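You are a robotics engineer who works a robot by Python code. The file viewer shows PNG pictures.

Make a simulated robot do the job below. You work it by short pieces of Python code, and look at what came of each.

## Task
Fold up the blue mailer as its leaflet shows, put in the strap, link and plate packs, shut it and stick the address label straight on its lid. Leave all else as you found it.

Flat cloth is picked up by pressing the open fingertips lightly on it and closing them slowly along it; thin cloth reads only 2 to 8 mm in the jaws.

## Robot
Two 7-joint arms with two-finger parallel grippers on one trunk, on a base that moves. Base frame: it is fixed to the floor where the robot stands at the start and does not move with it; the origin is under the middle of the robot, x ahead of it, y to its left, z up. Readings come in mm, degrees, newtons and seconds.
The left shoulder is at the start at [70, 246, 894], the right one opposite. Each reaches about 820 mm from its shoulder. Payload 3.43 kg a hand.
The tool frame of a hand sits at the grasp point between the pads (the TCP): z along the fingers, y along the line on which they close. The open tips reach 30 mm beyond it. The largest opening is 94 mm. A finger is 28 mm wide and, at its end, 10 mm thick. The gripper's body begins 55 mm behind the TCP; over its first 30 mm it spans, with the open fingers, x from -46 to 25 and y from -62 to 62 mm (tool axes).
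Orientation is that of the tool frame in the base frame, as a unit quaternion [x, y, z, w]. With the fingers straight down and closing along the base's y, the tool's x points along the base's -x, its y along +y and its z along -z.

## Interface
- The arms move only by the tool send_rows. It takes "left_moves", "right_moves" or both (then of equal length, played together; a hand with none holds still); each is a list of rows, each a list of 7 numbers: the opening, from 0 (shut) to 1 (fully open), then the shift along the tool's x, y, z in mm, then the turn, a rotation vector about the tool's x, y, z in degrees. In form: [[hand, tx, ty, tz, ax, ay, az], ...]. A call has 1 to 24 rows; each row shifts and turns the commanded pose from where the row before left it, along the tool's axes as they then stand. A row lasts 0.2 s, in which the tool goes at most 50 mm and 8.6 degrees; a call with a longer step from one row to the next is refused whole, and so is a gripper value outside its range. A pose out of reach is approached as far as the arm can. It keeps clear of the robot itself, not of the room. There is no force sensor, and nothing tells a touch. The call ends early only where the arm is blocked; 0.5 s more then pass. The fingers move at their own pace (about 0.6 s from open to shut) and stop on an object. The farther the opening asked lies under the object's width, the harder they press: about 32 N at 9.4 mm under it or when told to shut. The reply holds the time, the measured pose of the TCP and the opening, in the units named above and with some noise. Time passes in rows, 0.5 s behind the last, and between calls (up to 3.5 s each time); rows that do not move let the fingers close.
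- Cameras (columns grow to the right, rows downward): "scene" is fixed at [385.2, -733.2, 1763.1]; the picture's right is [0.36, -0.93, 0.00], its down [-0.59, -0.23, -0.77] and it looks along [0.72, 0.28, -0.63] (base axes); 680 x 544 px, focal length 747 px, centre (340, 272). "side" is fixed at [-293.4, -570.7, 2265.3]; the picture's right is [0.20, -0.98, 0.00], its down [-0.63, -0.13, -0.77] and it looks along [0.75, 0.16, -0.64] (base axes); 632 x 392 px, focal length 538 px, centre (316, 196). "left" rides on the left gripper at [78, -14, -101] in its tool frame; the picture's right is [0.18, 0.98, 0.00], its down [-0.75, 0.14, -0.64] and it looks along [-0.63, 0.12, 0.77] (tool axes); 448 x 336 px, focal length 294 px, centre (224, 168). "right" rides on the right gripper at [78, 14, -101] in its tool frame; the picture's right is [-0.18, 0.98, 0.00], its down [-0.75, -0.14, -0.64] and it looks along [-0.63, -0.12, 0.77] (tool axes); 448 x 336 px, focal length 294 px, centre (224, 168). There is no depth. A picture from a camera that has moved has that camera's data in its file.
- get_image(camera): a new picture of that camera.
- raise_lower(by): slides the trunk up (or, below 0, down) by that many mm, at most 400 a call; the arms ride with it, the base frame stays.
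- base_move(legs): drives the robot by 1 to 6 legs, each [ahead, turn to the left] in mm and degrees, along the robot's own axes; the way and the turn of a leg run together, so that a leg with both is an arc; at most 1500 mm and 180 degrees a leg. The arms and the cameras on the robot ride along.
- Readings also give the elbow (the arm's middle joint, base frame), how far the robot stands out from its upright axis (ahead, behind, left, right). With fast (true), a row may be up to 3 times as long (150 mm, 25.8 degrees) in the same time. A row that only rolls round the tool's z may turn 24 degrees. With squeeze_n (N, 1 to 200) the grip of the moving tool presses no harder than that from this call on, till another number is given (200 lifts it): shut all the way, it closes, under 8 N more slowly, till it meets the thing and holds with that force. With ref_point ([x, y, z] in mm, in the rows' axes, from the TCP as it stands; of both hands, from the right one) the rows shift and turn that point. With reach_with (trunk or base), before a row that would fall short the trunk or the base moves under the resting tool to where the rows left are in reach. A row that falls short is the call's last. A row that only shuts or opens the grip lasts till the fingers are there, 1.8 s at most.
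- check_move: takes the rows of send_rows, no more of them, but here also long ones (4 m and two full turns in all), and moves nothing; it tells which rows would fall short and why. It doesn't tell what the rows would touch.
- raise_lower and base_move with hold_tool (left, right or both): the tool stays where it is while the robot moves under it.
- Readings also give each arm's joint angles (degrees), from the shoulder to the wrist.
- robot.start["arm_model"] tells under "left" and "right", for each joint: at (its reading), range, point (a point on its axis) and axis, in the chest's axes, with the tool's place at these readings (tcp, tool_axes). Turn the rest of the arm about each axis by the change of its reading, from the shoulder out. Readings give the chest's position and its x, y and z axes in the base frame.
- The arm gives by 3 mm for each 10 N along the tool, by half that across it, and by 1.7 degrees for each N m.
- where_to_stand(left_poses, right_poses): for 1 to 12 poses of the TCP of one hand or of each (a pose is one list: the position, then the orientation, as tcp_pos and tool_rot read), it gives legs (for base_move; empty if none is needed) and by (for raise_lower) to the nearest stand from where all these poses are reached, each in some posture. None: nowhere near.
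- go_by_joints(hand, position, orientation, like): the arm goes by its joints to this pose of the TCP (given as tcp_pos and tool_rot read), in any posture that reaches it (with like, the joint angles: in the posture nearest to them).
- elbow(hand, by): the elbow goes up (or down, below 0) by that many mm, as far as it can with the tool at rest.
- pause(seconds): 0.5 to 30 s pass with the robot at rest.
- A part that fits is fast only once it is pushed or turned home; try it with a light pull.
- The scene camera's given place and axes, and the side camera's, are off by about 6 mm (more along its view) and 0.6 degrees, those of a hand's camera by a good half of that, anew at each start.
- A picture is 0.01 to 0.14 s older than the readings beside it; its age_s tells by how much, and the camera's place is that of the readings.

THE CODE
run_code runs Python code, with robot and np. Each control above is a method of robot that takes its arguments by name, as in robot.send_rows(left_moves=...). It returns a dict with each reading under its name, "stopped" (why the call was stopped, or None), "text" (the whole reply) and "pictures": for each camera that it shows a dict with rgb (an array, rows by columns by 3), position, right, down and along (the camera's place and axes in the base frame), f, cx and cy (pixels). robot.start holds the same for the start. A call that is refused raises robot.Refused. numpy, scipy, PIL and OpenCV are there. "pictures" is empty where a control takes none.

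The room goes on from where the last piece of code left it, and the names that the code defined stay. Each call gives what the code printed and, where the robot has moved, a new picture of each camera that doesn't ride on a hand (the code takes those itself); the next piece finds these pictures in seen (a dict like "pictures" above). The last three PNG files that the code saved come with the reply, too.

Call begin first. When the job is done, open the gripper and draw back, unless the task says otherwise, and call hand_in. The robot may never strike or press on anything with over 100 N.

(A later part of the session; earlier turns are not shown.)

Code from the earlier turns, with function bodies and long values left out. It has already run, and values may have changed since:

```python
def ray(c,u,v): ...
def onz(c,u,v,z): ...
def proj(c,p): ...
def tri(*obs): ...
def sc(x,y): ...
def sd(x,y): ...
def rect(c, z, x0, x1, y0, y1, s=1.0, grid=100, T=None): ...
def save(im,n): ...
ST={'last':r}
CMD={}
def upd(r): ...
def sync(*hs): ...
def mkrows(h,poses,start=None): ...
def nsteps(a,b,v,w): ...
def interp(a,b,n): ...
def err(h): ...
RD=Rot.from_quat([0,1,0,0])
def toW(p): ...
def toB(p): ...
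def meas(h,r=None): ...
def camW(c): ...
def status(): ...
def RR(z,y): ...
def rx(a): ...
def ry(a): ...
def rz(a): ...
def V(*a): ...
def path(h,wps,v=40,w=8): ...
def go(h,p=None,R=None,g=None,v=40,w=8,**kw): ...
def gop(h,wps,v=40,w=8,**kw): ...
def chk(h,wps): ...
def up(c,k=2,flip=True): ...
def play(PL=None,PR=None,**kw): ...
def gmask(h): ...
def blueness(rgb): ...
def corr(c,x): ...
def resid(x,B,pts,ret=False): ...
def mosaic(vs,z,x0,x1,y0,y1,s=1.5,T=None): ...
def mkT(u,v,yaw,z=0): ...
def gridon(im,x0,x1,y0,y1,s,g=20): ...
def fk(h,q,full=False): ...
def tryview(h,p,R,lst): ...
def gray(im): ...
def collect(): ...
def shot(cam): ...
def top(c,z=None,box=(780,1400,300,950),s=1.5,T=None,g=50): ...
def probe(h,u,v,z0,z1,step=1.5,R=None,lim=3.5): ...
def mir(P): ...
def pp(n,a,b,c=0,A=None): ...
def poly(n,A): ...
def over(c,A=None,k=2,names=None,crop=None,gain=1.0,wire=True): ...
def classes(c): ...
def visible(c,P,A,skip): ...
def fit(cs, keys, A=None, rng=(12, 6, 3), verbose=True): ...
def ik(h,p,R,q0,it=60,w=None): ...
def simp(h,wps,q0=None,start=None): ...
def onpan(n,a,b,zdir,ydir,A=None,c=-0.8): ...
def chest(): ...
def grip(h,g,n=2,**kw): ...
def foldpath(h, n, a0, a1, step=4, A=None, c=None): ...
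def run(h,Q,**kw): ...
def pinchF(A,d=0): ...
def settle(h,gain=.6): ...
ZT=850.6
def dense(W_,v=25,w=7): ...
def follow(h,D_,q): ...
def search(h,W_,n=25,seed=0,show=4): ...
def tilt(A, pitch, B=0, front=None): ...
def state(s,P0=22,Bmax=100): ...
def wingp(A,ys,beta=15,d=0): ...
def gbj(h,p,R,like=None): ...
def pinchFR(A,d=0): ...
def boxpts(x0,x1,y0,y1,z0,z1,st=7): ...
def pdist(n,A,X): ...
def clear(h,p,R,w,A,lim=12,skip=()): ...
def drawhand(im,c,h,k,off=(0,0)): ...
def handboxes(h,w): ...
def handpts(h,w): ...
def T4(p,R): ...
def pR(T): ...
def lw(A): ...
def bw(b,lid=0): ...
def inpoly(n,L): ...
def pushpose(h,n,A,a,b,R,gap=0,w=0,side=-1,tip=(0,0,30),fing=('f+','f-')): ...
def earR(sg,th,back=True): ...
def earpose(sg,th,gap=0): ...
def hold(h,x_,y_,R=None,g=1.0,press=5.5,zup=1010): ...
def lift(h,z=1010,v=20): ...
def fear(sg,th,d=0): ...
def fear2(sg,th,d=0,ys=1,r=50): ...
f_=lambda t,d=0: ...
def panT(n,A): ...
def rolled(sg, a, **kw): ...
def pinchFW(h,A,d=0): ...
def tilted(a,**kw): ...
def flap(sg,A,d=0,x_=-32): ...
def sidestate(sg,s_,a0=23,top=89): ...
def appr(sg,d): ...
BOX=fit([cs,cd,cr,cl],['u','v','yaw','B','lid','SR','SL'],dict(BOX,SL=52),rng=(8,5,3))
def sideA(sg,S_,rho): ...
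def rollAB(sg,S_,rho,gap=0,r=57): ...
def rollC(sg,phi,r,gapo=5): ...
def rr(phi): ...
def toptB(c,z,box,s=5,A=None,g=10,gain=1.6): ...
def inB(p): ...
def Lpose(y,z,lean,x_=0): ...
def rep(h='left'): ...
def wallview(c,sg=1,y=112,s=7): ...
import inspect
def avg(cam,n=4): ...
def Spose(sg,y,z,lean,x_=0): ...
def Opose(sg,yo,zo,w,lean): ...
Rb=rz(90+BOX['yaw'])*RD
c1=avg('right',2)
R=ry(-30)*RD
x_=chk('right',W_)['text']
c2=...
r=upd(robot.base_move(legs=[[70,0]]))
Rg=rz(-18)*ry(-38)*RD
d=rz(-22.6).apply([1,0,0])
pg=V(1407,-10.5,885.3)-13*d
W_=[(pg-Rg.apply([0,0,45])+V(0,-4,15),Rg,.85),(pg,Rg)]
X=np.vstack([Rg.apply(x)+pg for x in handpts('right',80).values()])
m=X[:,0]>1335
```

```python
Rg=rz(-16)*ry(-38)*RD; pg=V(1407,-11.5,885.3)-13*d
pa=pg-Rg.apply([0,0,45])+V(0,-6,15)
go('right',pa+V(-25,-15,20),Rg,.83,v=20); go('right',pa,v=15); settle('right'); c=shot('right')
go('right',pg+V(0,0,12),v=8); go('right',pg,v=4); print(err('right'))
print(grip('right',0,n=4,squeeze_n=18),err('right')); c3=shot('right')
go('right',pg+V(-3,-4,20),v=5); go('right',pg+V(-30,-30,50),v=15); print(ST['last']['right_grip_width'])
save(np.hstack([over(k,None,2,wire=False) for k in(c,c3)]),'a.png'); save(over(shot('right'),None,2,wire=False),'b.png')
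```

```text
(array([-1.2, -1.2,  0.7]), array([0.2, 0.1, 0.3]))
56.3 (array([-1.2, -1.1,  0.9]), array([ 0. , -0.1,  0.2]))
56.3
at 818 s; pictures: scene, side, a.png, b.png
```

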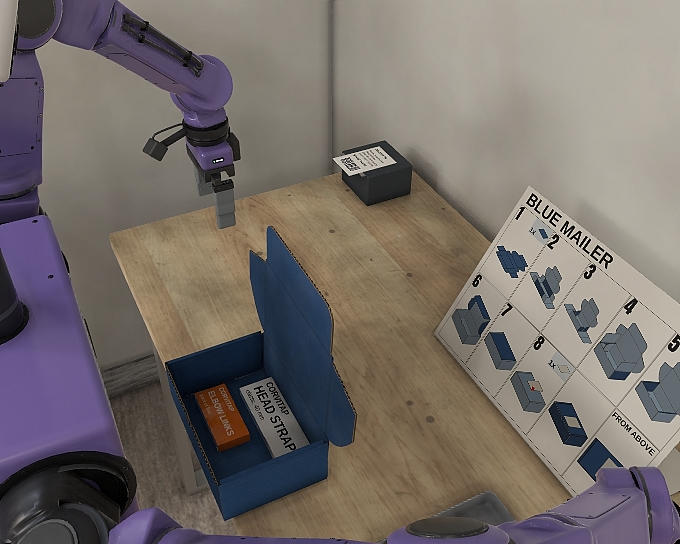

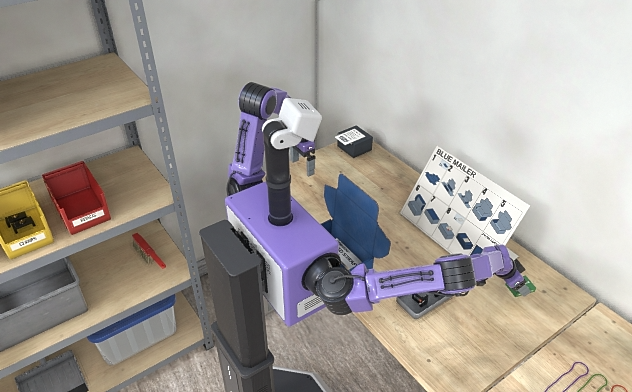

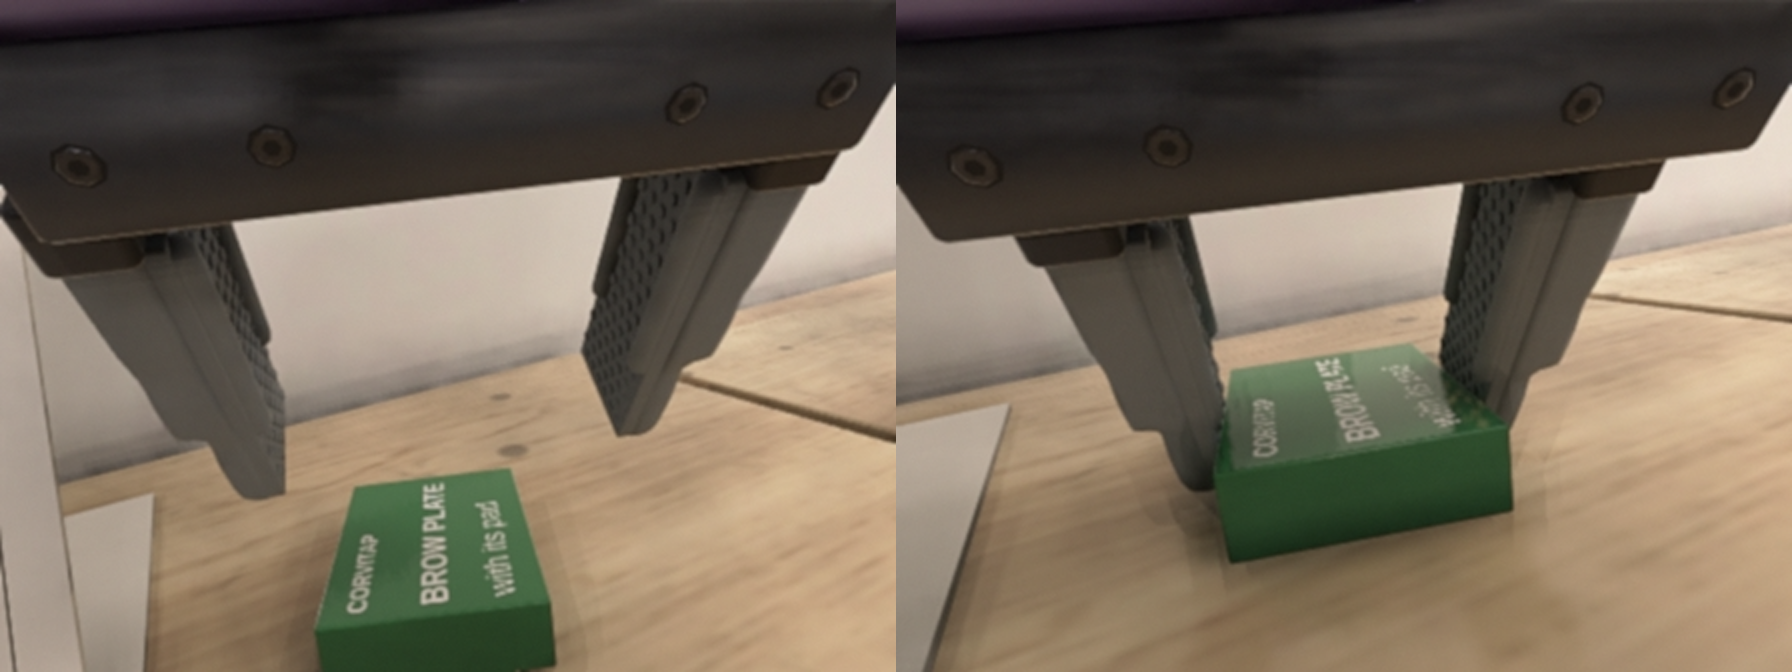

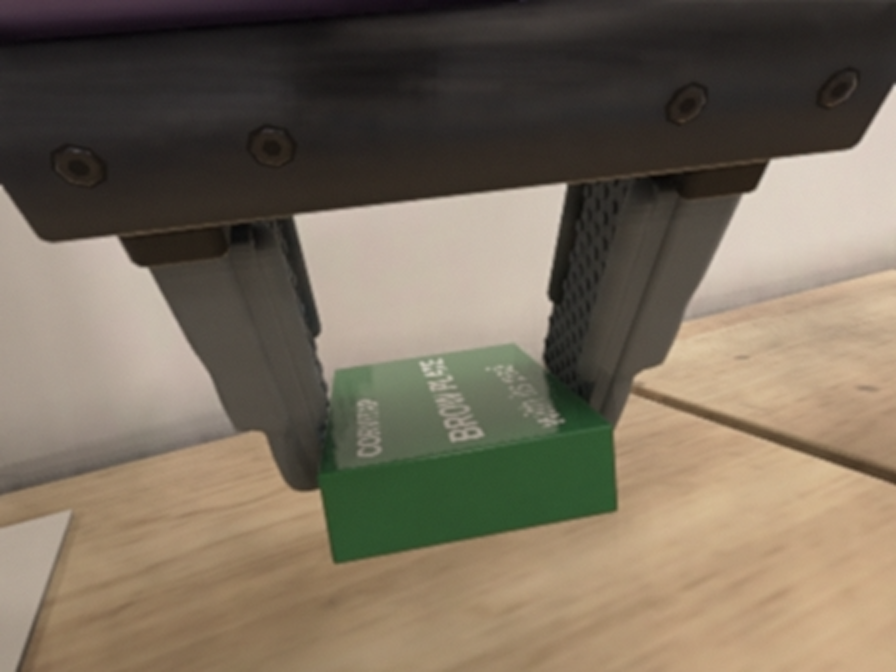

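```python
Rg2=rz(0)*ry(-38)*RD
go('right',[1270,-80,950],Rg,v=25); go('right',[1240,-80,950],Rg2,v=25)
r=upd(robot.base_move(legs=[[-150,0]])); print(r['stopped']); sync(); status()
go('right',[1060,-80,905],Rg2,v=15); settle('right'); go('right',[1060,-80,885.6],v=4); print(err('right'))
grip('right',.8,squeeze_n=200); go('right',[1050,-80,930],v=10); go('right',[1030,-80,970],RD); settle('right')
c1=avg('right',2); save(top(c1,ZT+20,(1010,1140,-140,-20),5,g=20),'b.png'); status()
```

```text
None
left [ 898.4  735.6 1080.8] w 93.7 err [0. 0. 0.] [0. 0. 0.] q [170, 2, -27, 122, 19, -55, -15] elb [ 666.8  604.7 1472.9]
right [1088.1  -79.7  951.3] w 56.3 err [0. 0. 0.] [0. 0. 0.] q [136, 65, 17, 104, -103, -31, 58] elb [ 692.4 -168.2 1269.5]
base [514.1 332.9] -0.1 chest [ 512.5  335.9 1191.4] t 822.8
(array([ 0.3, -1.1,  0.8]), array([-0.1, -0.1,  0.1]))
left [ 899.3  735.2 1078.9] w 93.7 err [ 1.  -0.5 -1.9] [ 0.1  0.1 -0.1] q [170, 2, -27, 122, 19, -56, -15] elb [ 663.4  603.2 1471.4]
right [1028.7  -79.4  969. ] w 75.2 err [-1.3  0.6 -1. ] [-0.3  0.  -0. ] q [136, 51, 19, 92, -41, -72, 35] elb [ 731.6 -130.4 1309.5]
base [514.3 332.9] -0.1 chest [ 517.   335.5 1191.9] t 830.9
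at 831 s; pictures: scene, side, b.png
```

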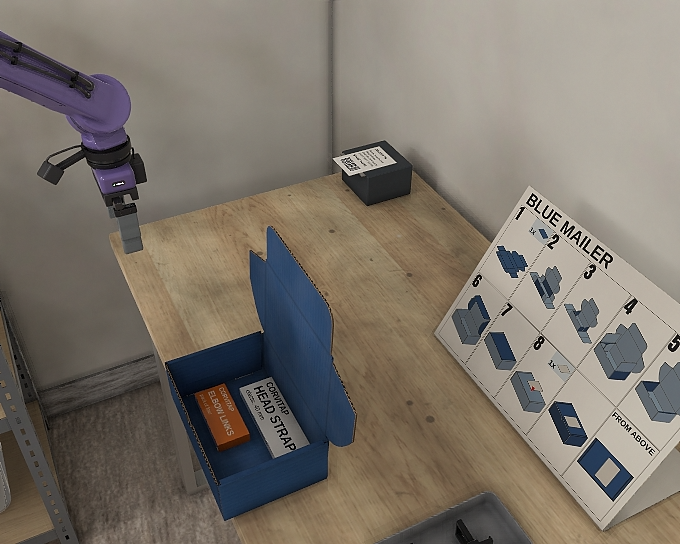

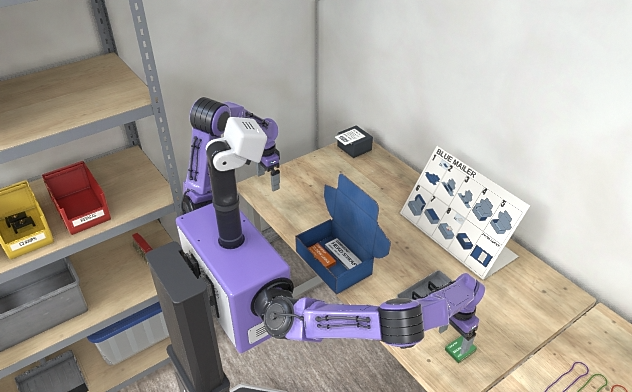

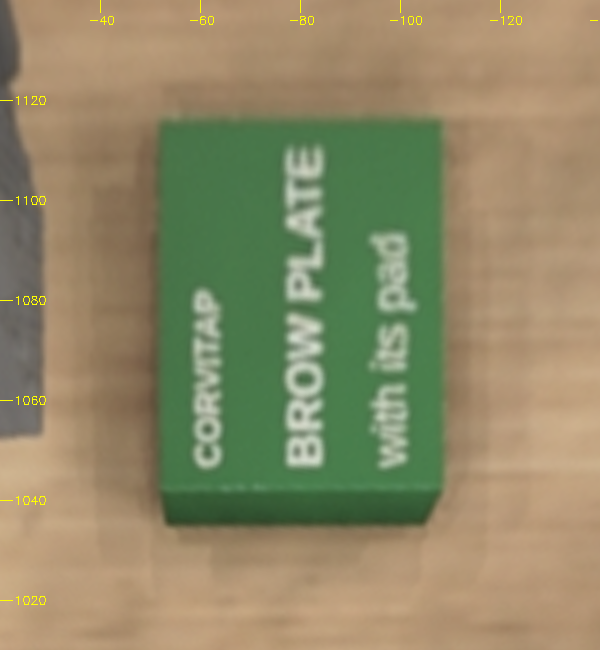

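```python
go('right',[1079,-80.3,930],RD,.8); settle('right'); go('right',[1079,-80.3,883],v=12); settle('right')
print(grip('right',0,n=4,squeeze_n=18),err('right'))
go('right',[1079,-80.3,905],v=6); go('right',[1060,-80,1010],v=25)
gop('right',[(V(950,150,1010),Rb),(pp('base',-24,-60,150),Rb)],v=30); settle('right')
go('right',pp('base',-24,-60,95),v=12); settle('right'); cr=shot('right')
save(over(cr,None,2),'a.png'); save(np.hstack([toptB(cr,80,(-90,40,-130,20),4,gain=1.3,g=10),toptB(cr,15,(-90,40,-130,20),4,gain=1.3,g=10)]),'b.png'); status()
```

```text
56.8 (array([ 1.3, -0.8, -0.4]), array([ 0. , -0.1, -0.2]))
left [ 899.5  735.2 1078.8] w 93.7 err [ 1.2 -0.4 -2. ] [ 0.1  0.1 -0.1] q [169, 2, -27, 122, 19, -55, -15] elb [ 668.3  605.2 1476.1]
right [949.8 369.8 948.1] w 56.8 err [-0.4 -0.9 -0.2] [-0.   0.  -0.1] q [116, 3, 55, 96, -45, -68, 4] elb [ 855.1   97.6 1304.3]
base [514.3 332.9] -0.1 chest [ 516.3  336.  1194.1] t 846.3
at 846 s; pictures: scene, side, a.png, b.png
```

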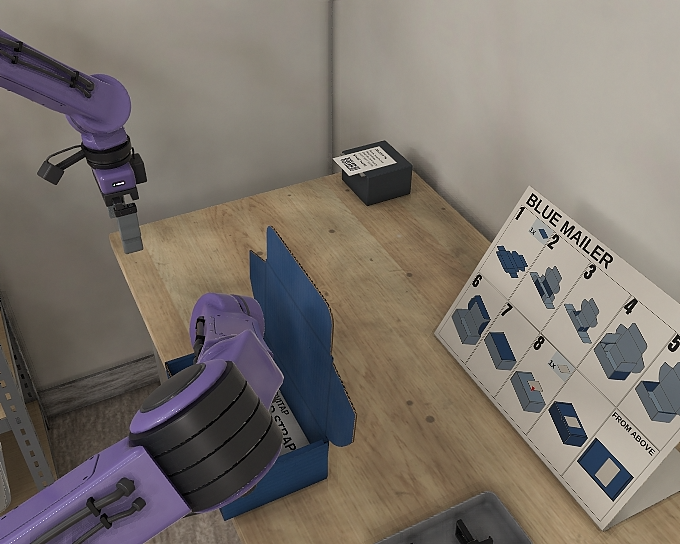

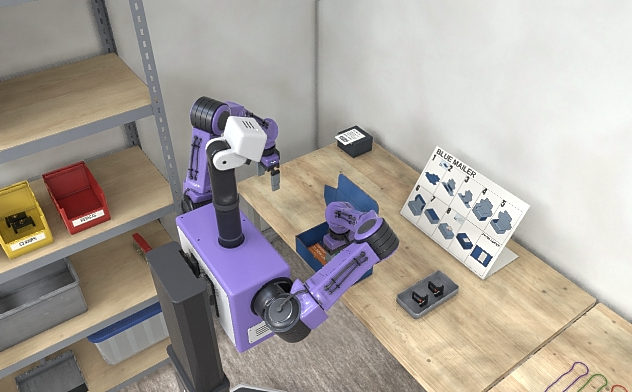

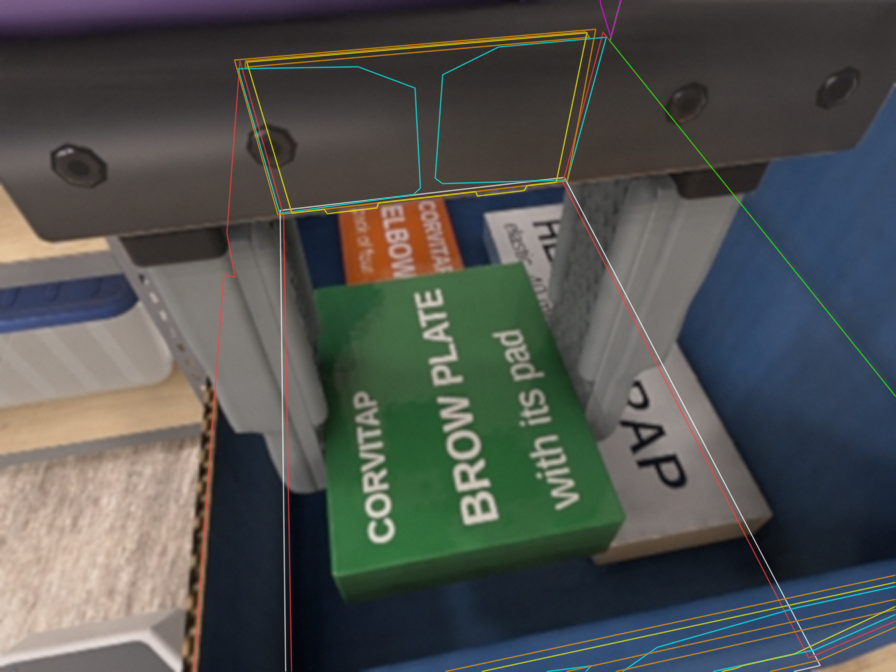

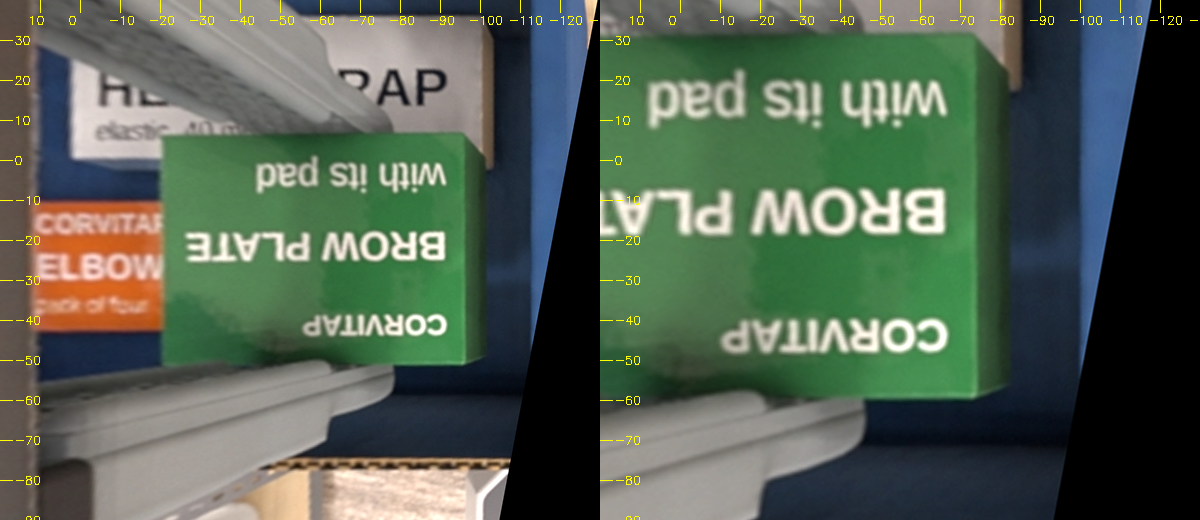

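```python
go('right',pp('base',-25.5,-60,52),v=8); settle('right'); go('right',pp('base',-25.5,-60,40),v=3); print(err('right')); go('right',pp('base',-25.5,-60,33),v=3); print(err('right'))
c=shot('right')
print(grip('right',61/94,n=3,squeeze_n=200)); go('right',pp('base',-25.5,-60,60),v=6); go('right',pp('base',-24,-58,135),v=15); go('right',pp('base',-10,-70,165),g=1.0)
cr=shot('right'); save(toptB(cr,19,(-80,85,-120,120),3.5,gain=1.0,g=20),'a.png'); save(over(c,None,2,wire=False),'b.png')
go('right',[900,150,1060],rz(45)*RD); status()
```

```text
(array([ 1.2, -1.3,  0.1]), array([-0.1,  0. , -0.1]))
(array([-2.5,  0. ,  0.3]), array([ 0. ,  0.1, -0.1]))
61.6
left [ 899.4  735.1 1079. ] w 93.7 err [ 1.  -0.5 -1.8] [ 0.1  0.1 -0.1] q [170, 2, -27, 122, 19, -55, -15] elb [ 665.6  606.7 1470.2]
right [ 902.3  150.4 1060.2] w 93.8 err [2.3 0.4 0.2] [ 0.3 -0.  -0. ] q [153, 42, 35, 128, -35, -75, 32] elb [ 707.7  -93.3 1386.4]
base [514.3 332.9] -0.1 chest [ 516.2  335.  1192.8] t 857.5
at 858 s; pictures: scene, side, a.png, b.png
```

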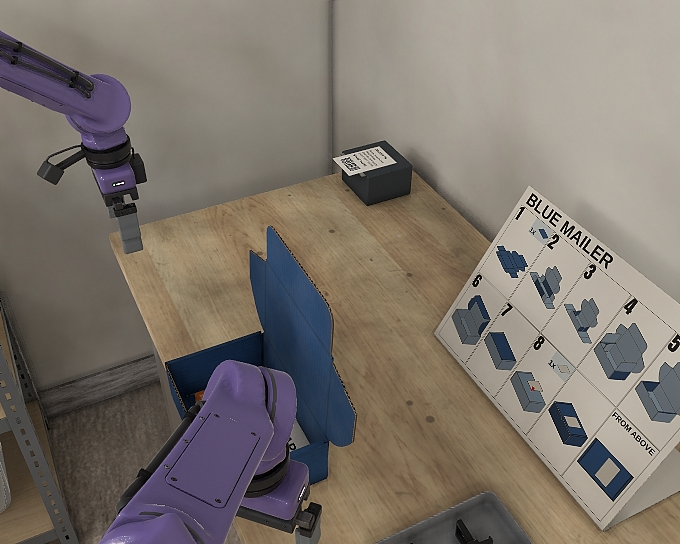

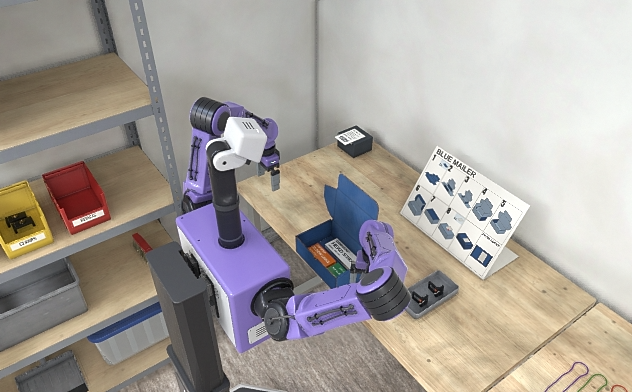

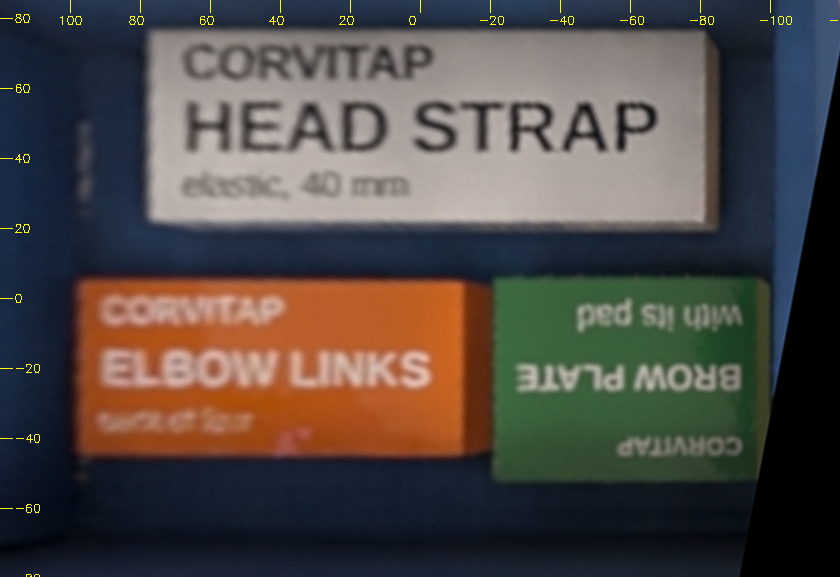

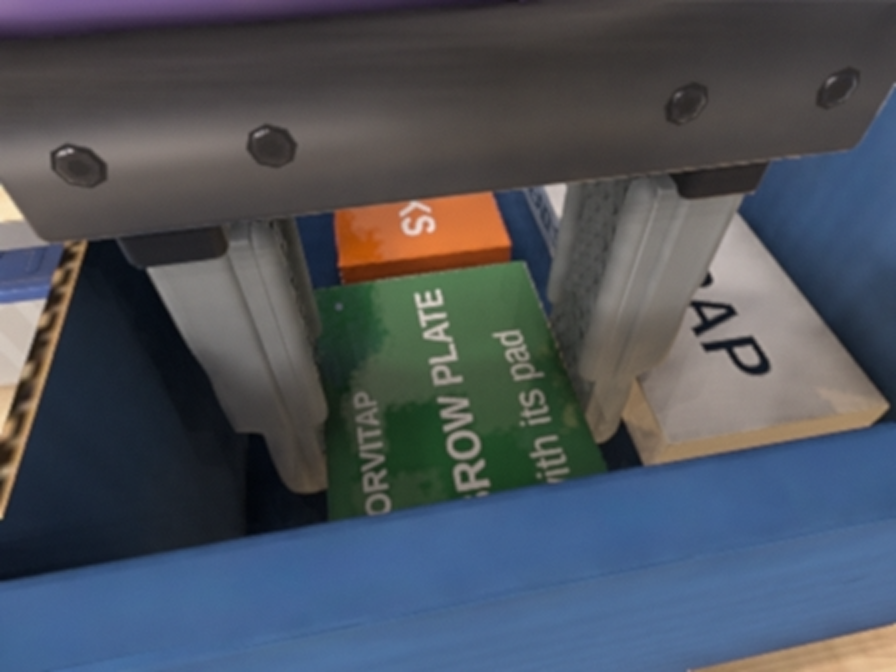

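```python
go('right',[880,60,1060],rz(45)*RD); go('left',[900,700,1080],rz(-45)*RD)
cs_=shot('scene'); cl=avg('left',2); cd=shot('side'); cr=avg('right',2)
A=fit([cs_,cl,cd,cr],['u','v','yaw','B','lid','wL','wR','tuck'],BOX,rng=(6,3))
def tuckgrip(A,back=0,t=15):
    t_=np.radians(t); z=V(-np.sin(t_),np.cos(t_),0); a,b,_=V(348.5,-88,0)-z*(30+back)
    return onpan('tuck',a,b,z,(0,0,-1),A,c=-1.4)
for th in(2,30,60,90,105):
    A2=dict(A,tuck=th); p,R=tuckgrip(A2); print(th,p,clear('right',p,R,3,A2,20,skip=('tuck',)),clear('left',*Spose(1,117.7,35,0,-42),13,A2,25,skip=('SL','IL','PL','FeL','BeL')))
W_=[(*tuckgrip(A,80),.4)]+[tuckgrip(dict(A,tuck=th)) for th in(2,35,70,105)]
print(chk('right',W_)['text']); simp('right',W_); search('right',W_,20)
save(np.hstack([over(cl,A,2),over(cr,A,2)]),'a.png'); save(over(cs_,A,3,crop=(130,210,380,544)),'b.png')
```

```text
fit n 458 med 0.4 {'u': (974.4, 0.4), 'v': (431.2, 0.2), 'yaw': (0.8, 0.1), 'B': (85.3, 0.6), 'lid': (0.8, 0.8), 'wL': (-1.4, 0.8), 'wR': (2.6, 0.8), 'tuck': (2.6, 0.8)}
2 [1070.8  315.6 1131. ] {} {'f+:F': 21, 'f-:F': 20}
30 [1047.2  315.3 1126. ] {} {'f+:F': 21, 'f-:F': 20}
60 [1027.9  315.  1109. ] {} {'f+:F': 21, 'f-:F': 20}
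90 [1019.5  314.9 1084.6] {'body:wR': 20} {'f+:F': 21, 'f-:F': 20, 'wrist:tuck': 20}
105 [1020.4  314.9 1071.7] {'body:wR': 14} {'f+:F': 21, 'f-:F': 20, 'body:tuck': 24, 'wrist:tuck': 22}
every row is in reach
[1072, 238, 1152] q [129, 35, 33, 88, 52, -71, 90] e 0.0 elb [790, -67, 1329]
[1071, 316, 1131] q [124, 27, 38, 88, 55, -61, 84] e 0.0 elb [817, -29, 1323]
[1043, 315, 1124] q [124, 38, 43, 102, 51, -42, 39] e 0.0 elb [797, -73, 1310]
[1024, 315, 1101] q [108, 49, 57, 111, 48, -29, -11] e 0.0 elb [787, -115, 1243]
[1020, 315, 1072] q [86, 52, 73, 109, 47, -32, -53] e 0.0 elb [783, -123, 1171]
 margin 33 q0 [118, 45, 52, 88, 31, -65, 100] q1 [62, 53, 101, 109, 9, -26, -27] elb z min 1106
 margin 33 q0 [121, 43, 47, 88, 36, -66, 97] q1 [67, 53, 96, 109, 17, -27, -32] elb z min 1118
 margin 33 q0 [123, 41, 44, 88, 40, -67, 95] q1 [70, 53, 91, 109, 23, -27, -37] elb z min 1128
 margin 33 q0 [134, 28, 23, 88, 66, -76, 85] q1 [109, 42, 45, 109, 80, -47, -67] elb z min 1249
at 860 s; pictures: scene, side, a.png, b.png
```

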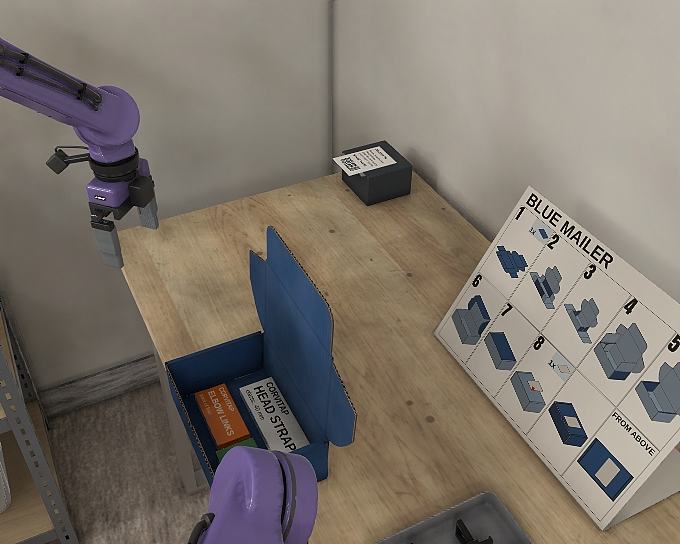

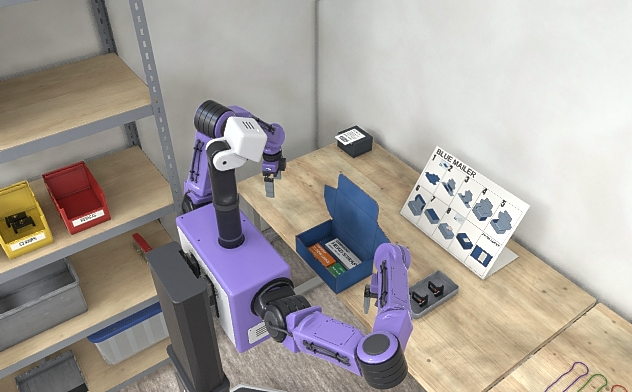

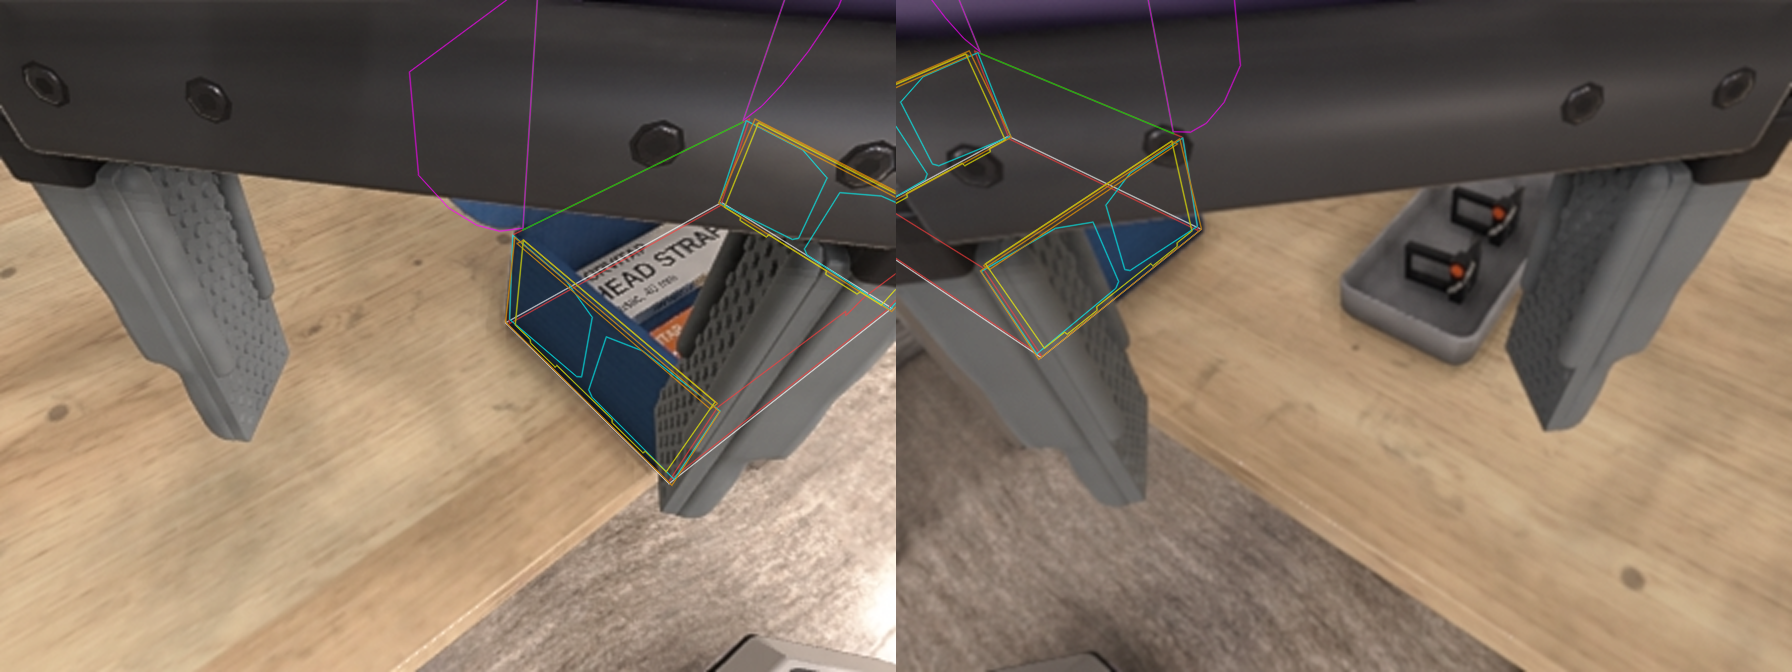

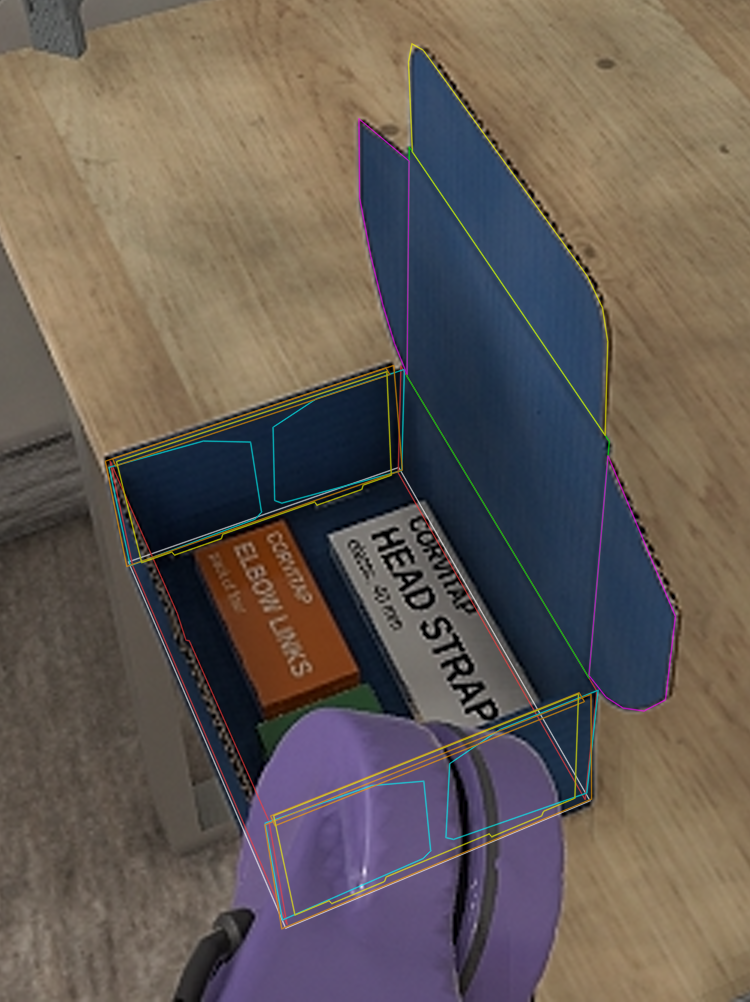

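```python
BOX.update(A); BOX.update(u=974,v=431,yaw=.7)
p,R=tuckgrip(BOX,70)
W_=[(V(1020,150,1160),R,.4),(p,R)]
print(chk('right',W_)['text'])
gop('right',W_,v=25,w=7); settle('right')
go('left',*Spose(1,117.7,110,0,-42),.42); settle('left'); go('left',*Spose(1,117.7,35,0,-42),v=12); settle('left')
go('right',*tuckgrip(BOX,35),v=10); settle('right')
cr=avg('right',2); cs_=shot('scene')
A=fit([cs_,cr],['v','lid','tuck'],BOX,rng=(6,3))
save(over(cr,A,2),'a.png'); status()
```

```text
every row is in reach
fit n 243 med 0.55 {'v': (431.0, 0.5), 'lid': (0.7, 0.2), 'tuck': (2.8, 0.7)}
left [930.3 549.8 917.8] w 39.2 err [-0.2  1.6 -0.5] [0.1 0.  0.2] q [144, -11, 1, 122, 28, -26, -5] elb [ 776.4  524.9 1408.6]
right [1069.4  281.5 1139.4] w 37.4 err [-0.8  0.2 -0.7] [ 0.2  0.1 -0.3] q [127, 32, 36, 89, 53, -64, 86] elb [ 804.3  -50.8 1325.4]
base [514.3 332.9] -0.1 chest [ 516.2  335.3 1192.7] t 874.6
at 875 s; pictures: scene, side, a.png
```

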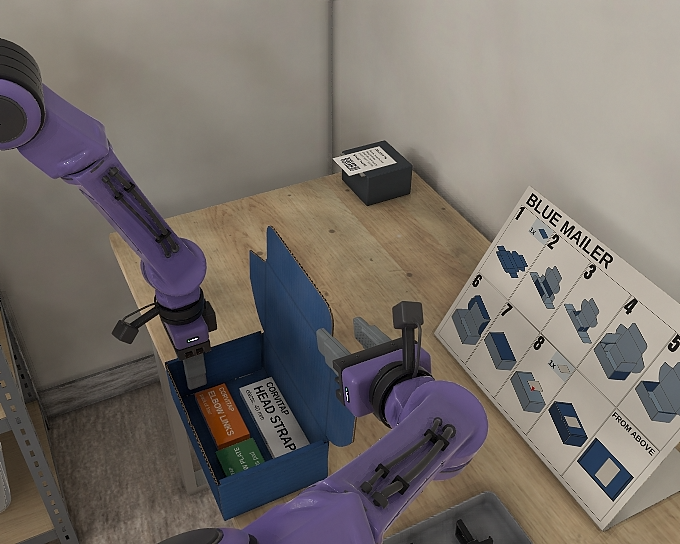

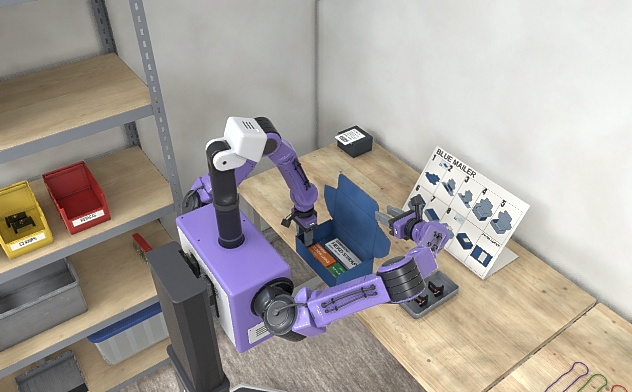

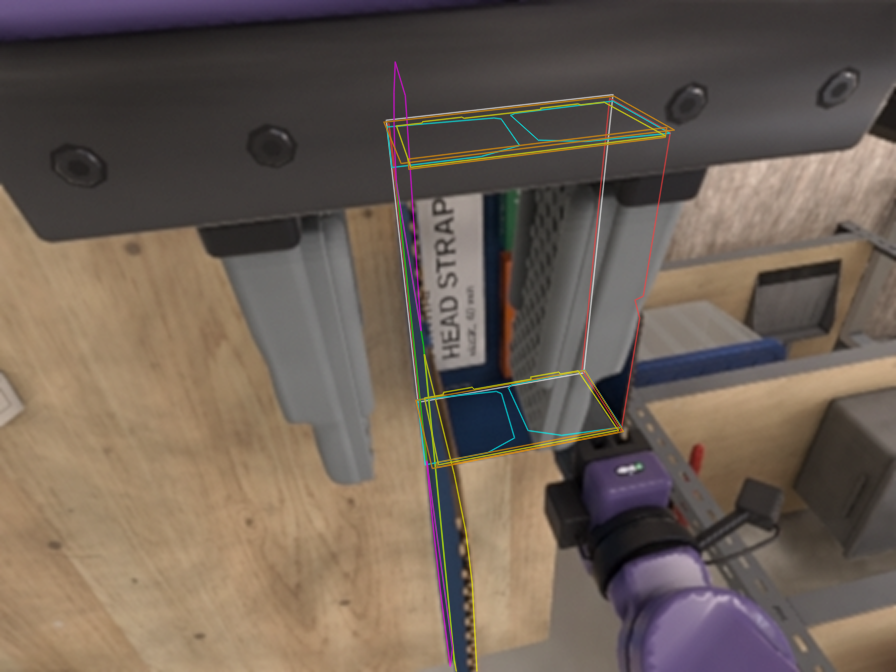

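```python
print(grip('left',0,n=4,squeeze_n=20),err('left'))
go('right',*tuckgrip(BOX),v=9); settle('right'); print(grip('right',0,squeeze_n=200),err('right'))
for a0,a1 in((2.6,35),(35,70),(70,100)):
    run('right',foldpath('right','tuck',a0,a1,4)); print(a1,err('right'),err('left'),ST['last']['right_grip_width'])
A=dict(BOX,tuck=100); cs_=shot('scene'); cr=shot('right'); cl=shot('left')
A=fit([cs_,cr],['B','lid','tuck'],A,rng=(6,3))
save(over(cs_,A,3,crop=(130,210,420,544)),'b.png'); save(over(cr,A,2),'a.png')
run('right',foldpath('right','tuck',100,63,4)); print(err('right'))
```

```text
13.2 (array([-0.6,  1.1, -0.6]), array([-0. ,  0.1, -0.4]))
2.0 (array([-0.1,  0.2,  0.5]), array([0. , 0.2, 0. ]))
35 (array([-0.8, -0.1,  1.6]), array([0.2, 0.6, 0.1])) (array([0.5, 0.4, 0.2]), array([ 0.1, -0.1, -0. ])) 2.1
70 (array([-0.4, -1.4,  0.9]), array([ 0. ,  0.5, -0.1])) (array([0.5, 0.4, 0.1]), array([ 0.1,  0. , -0.1])) 2.1
100 (array([-0.3,  0.5,  1.6]), array([-0. ,  0.5,  0.1])) (array([0.7, 0.2, 0.2]), array([ 0.1, -0.3, -0. ])) 2.1
fit n 154 med 0.58 {'B': (85.4, 2.0), 'lid': (-1.4, 3.0), 'tuck': (106.9, 3.7)}
(array([ 0.2, -1.3, -1.1]), array([-0.1, -0.2, -0.1]))
at 888 s; pictures: scene, side, b.png, a.png
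```

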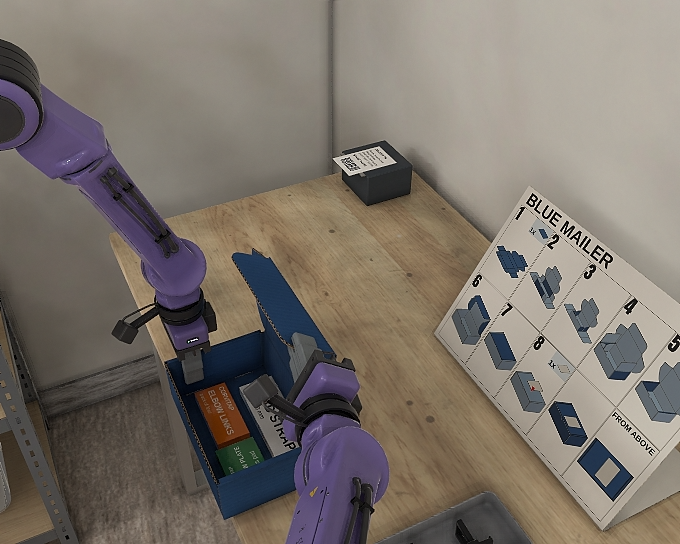

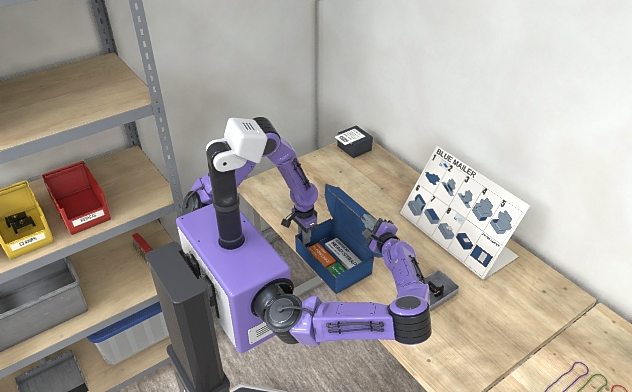

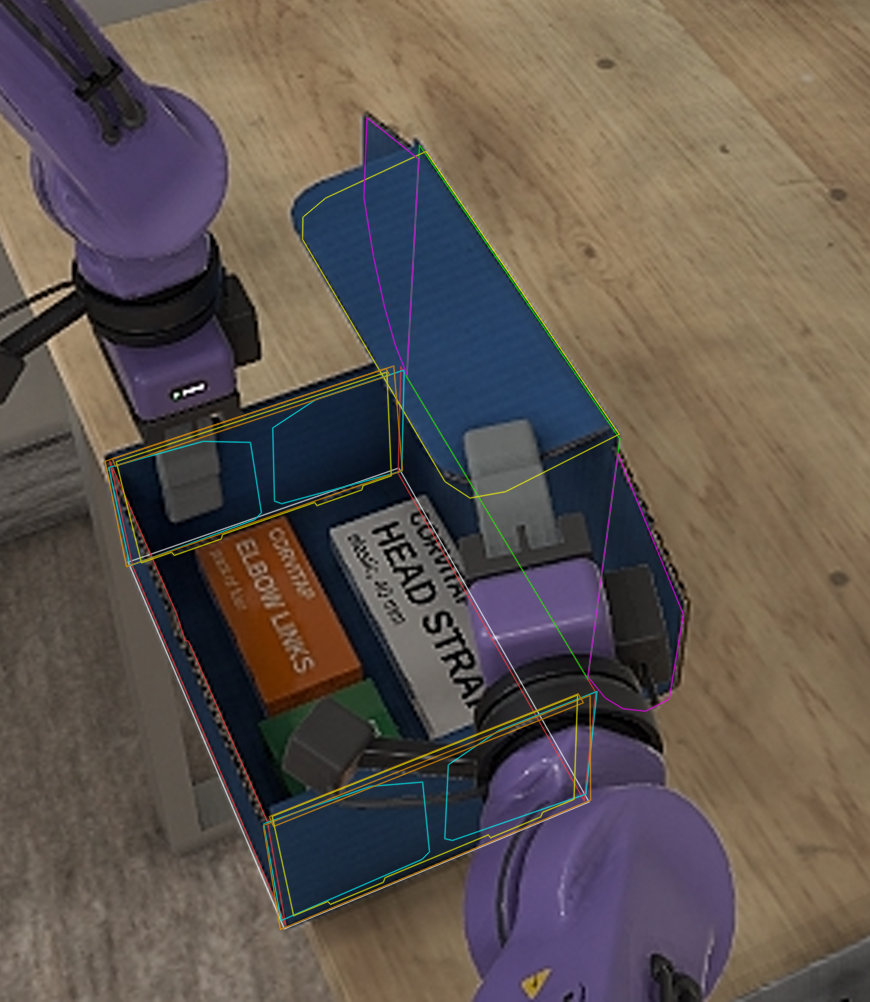

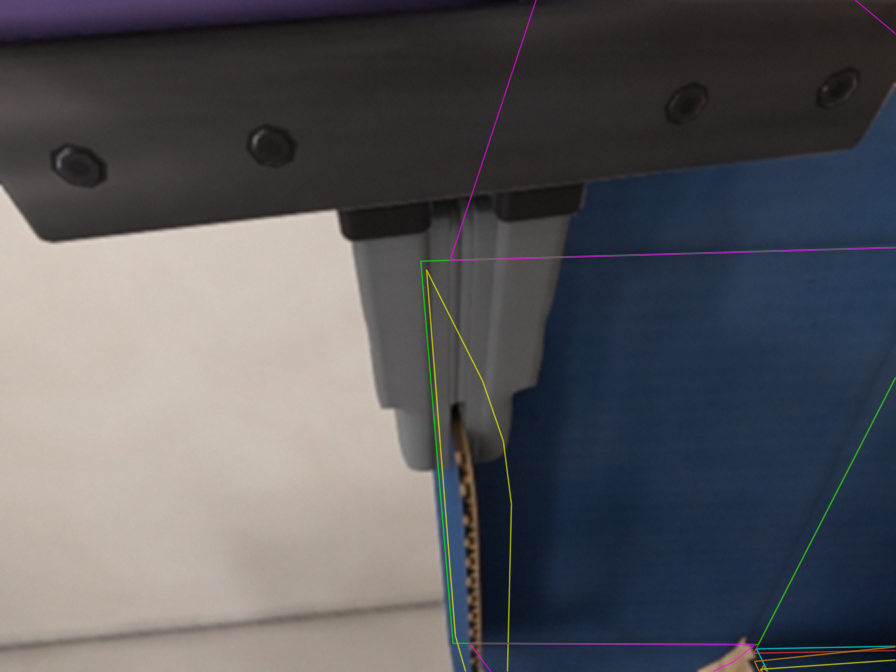

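```python
grip('right',.3); p,R=CMD['right']; go('right',p-R.apply([0,0,55]),v=12)
grip('left',.42,squeeze_n=200); go('left',*Spose(1,117.7,110,0,-42),v=15); go('left',[900,700,1090],RD)
cs_=shot('scene'); cr=avg('right',2); cd=shot('side')
A=fit([cs_,cr,cd],['u','v','B','lid','tuck','wL','wR'],dict(BOX,tuck=60),rng=(6,3))
save(over(cs_,A,3,crop=(130,210,420,544)),'b.png'); save(over(cr,A,2),'a.png')
def winggrip(sg,A,back=0,beta=30,flip=False,s0=109.3,d0=46.5):
    b_=np.radians(beta); z=V(-np.cos(b_),-sg*np.sin(b_),0); a,b,_=V(155.5+s0,sg*(109.5+d0),0)-z*(30+back)
    return onpan('wL' if sg>0 else 'wR',a,b,z,(0,0,(-sg if flip else sg)),A,c=-1.4)
def stA(w,al): return dict(A,wL=w,wR=w,lid=180-A['B']-al)
al0=180-A['B']-A['lid']
for w,al in((0,al0),(45,al0),(93,al0),(93,65),(92,45),(92,38)):
    for h,sg in(('left',1),('right',-1)):
        p,R=winggrip(sg,stA(w,al)); print(w,al,h,p,R.apply([1,0,0]),clear(h,p,R,3,stA(w,al),14,skip=('wL','wR')))
```

```text
fit n 495 med 0.43 {'u': (973.3, 0.3), 'v': (434.0, 0.4), 'B': (82.9, 0.6), 'lid': (1.8, 0.9), 'tuck': (64.0, 0.5), 'wL': (-1.5, 0.6), 'wR': (1.2, 1.0)}
0 95.33175359410474 left [1070.1  606.2 1065. ] [ 0.1 -0.9  0.5] {}
0 95.33175359410474 right [1074.2  264.2 1065. ] [0.  0.9 0.5] {}
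45 95.33175359410474 left [1027.   587.6 1069. ] [ 0.7 -0.6  0.4] {}
45 95.33175359410474 right [1030.7  281.7 1069. ] [0.6 0.6 0.4] {}
93 95.33175359410474 left [1009.7  540.7 1070.7] [0.9 0.1 0.4] {'f+:tuck': 7, 'f-:tuck': 12, 'body:tuck': 10}
93 95.33175359410474 right [1012.3  328.2 1070.7] [ 0.9 -0.   0.4] {'f+:tuck': 12, 'f-:tuck': 7, 'body:tuck': 10}
93 65 left [ 945.4  539.9 1026.9] [0.6 0.1 0.8] {'f+:tuck': 7, 'f-:tuck': 12, 'body:tuck': 10}
93 65 right [ 948.   327.4 1026.9] [ 0.6 -0.   0.8] {'f+:tuck': 12, 'f-:tuck': 7, 'body:tuck': 10}
92 45 left [919.2 540.7 982.5] [0.3 0.  1. ] {'f+:tuck': 7, 'f-:tuck': 13, 'body:tuck': 11}
92 45 right [921.8 326.  982.5] [ 0.3 -0.   1. ] {'f+:tuck': 13, 'f-:tuck': 7, 'body:tuck': 11}
92 38 left [913.8 540.6 965.1] [0.1 0.  1. ] {'f+:tuck': 7, 'f-:tuck': 13, 'body:tuck': 11}
92 38 right [916.5 325.9 965.1] [ 0.1 -0.   1. ] {'f+:tuck': 13, 'f-:tuck': 7, 'body:tuck': 11}
at 894 s; pictures: scene, side, b.png, a.png
```

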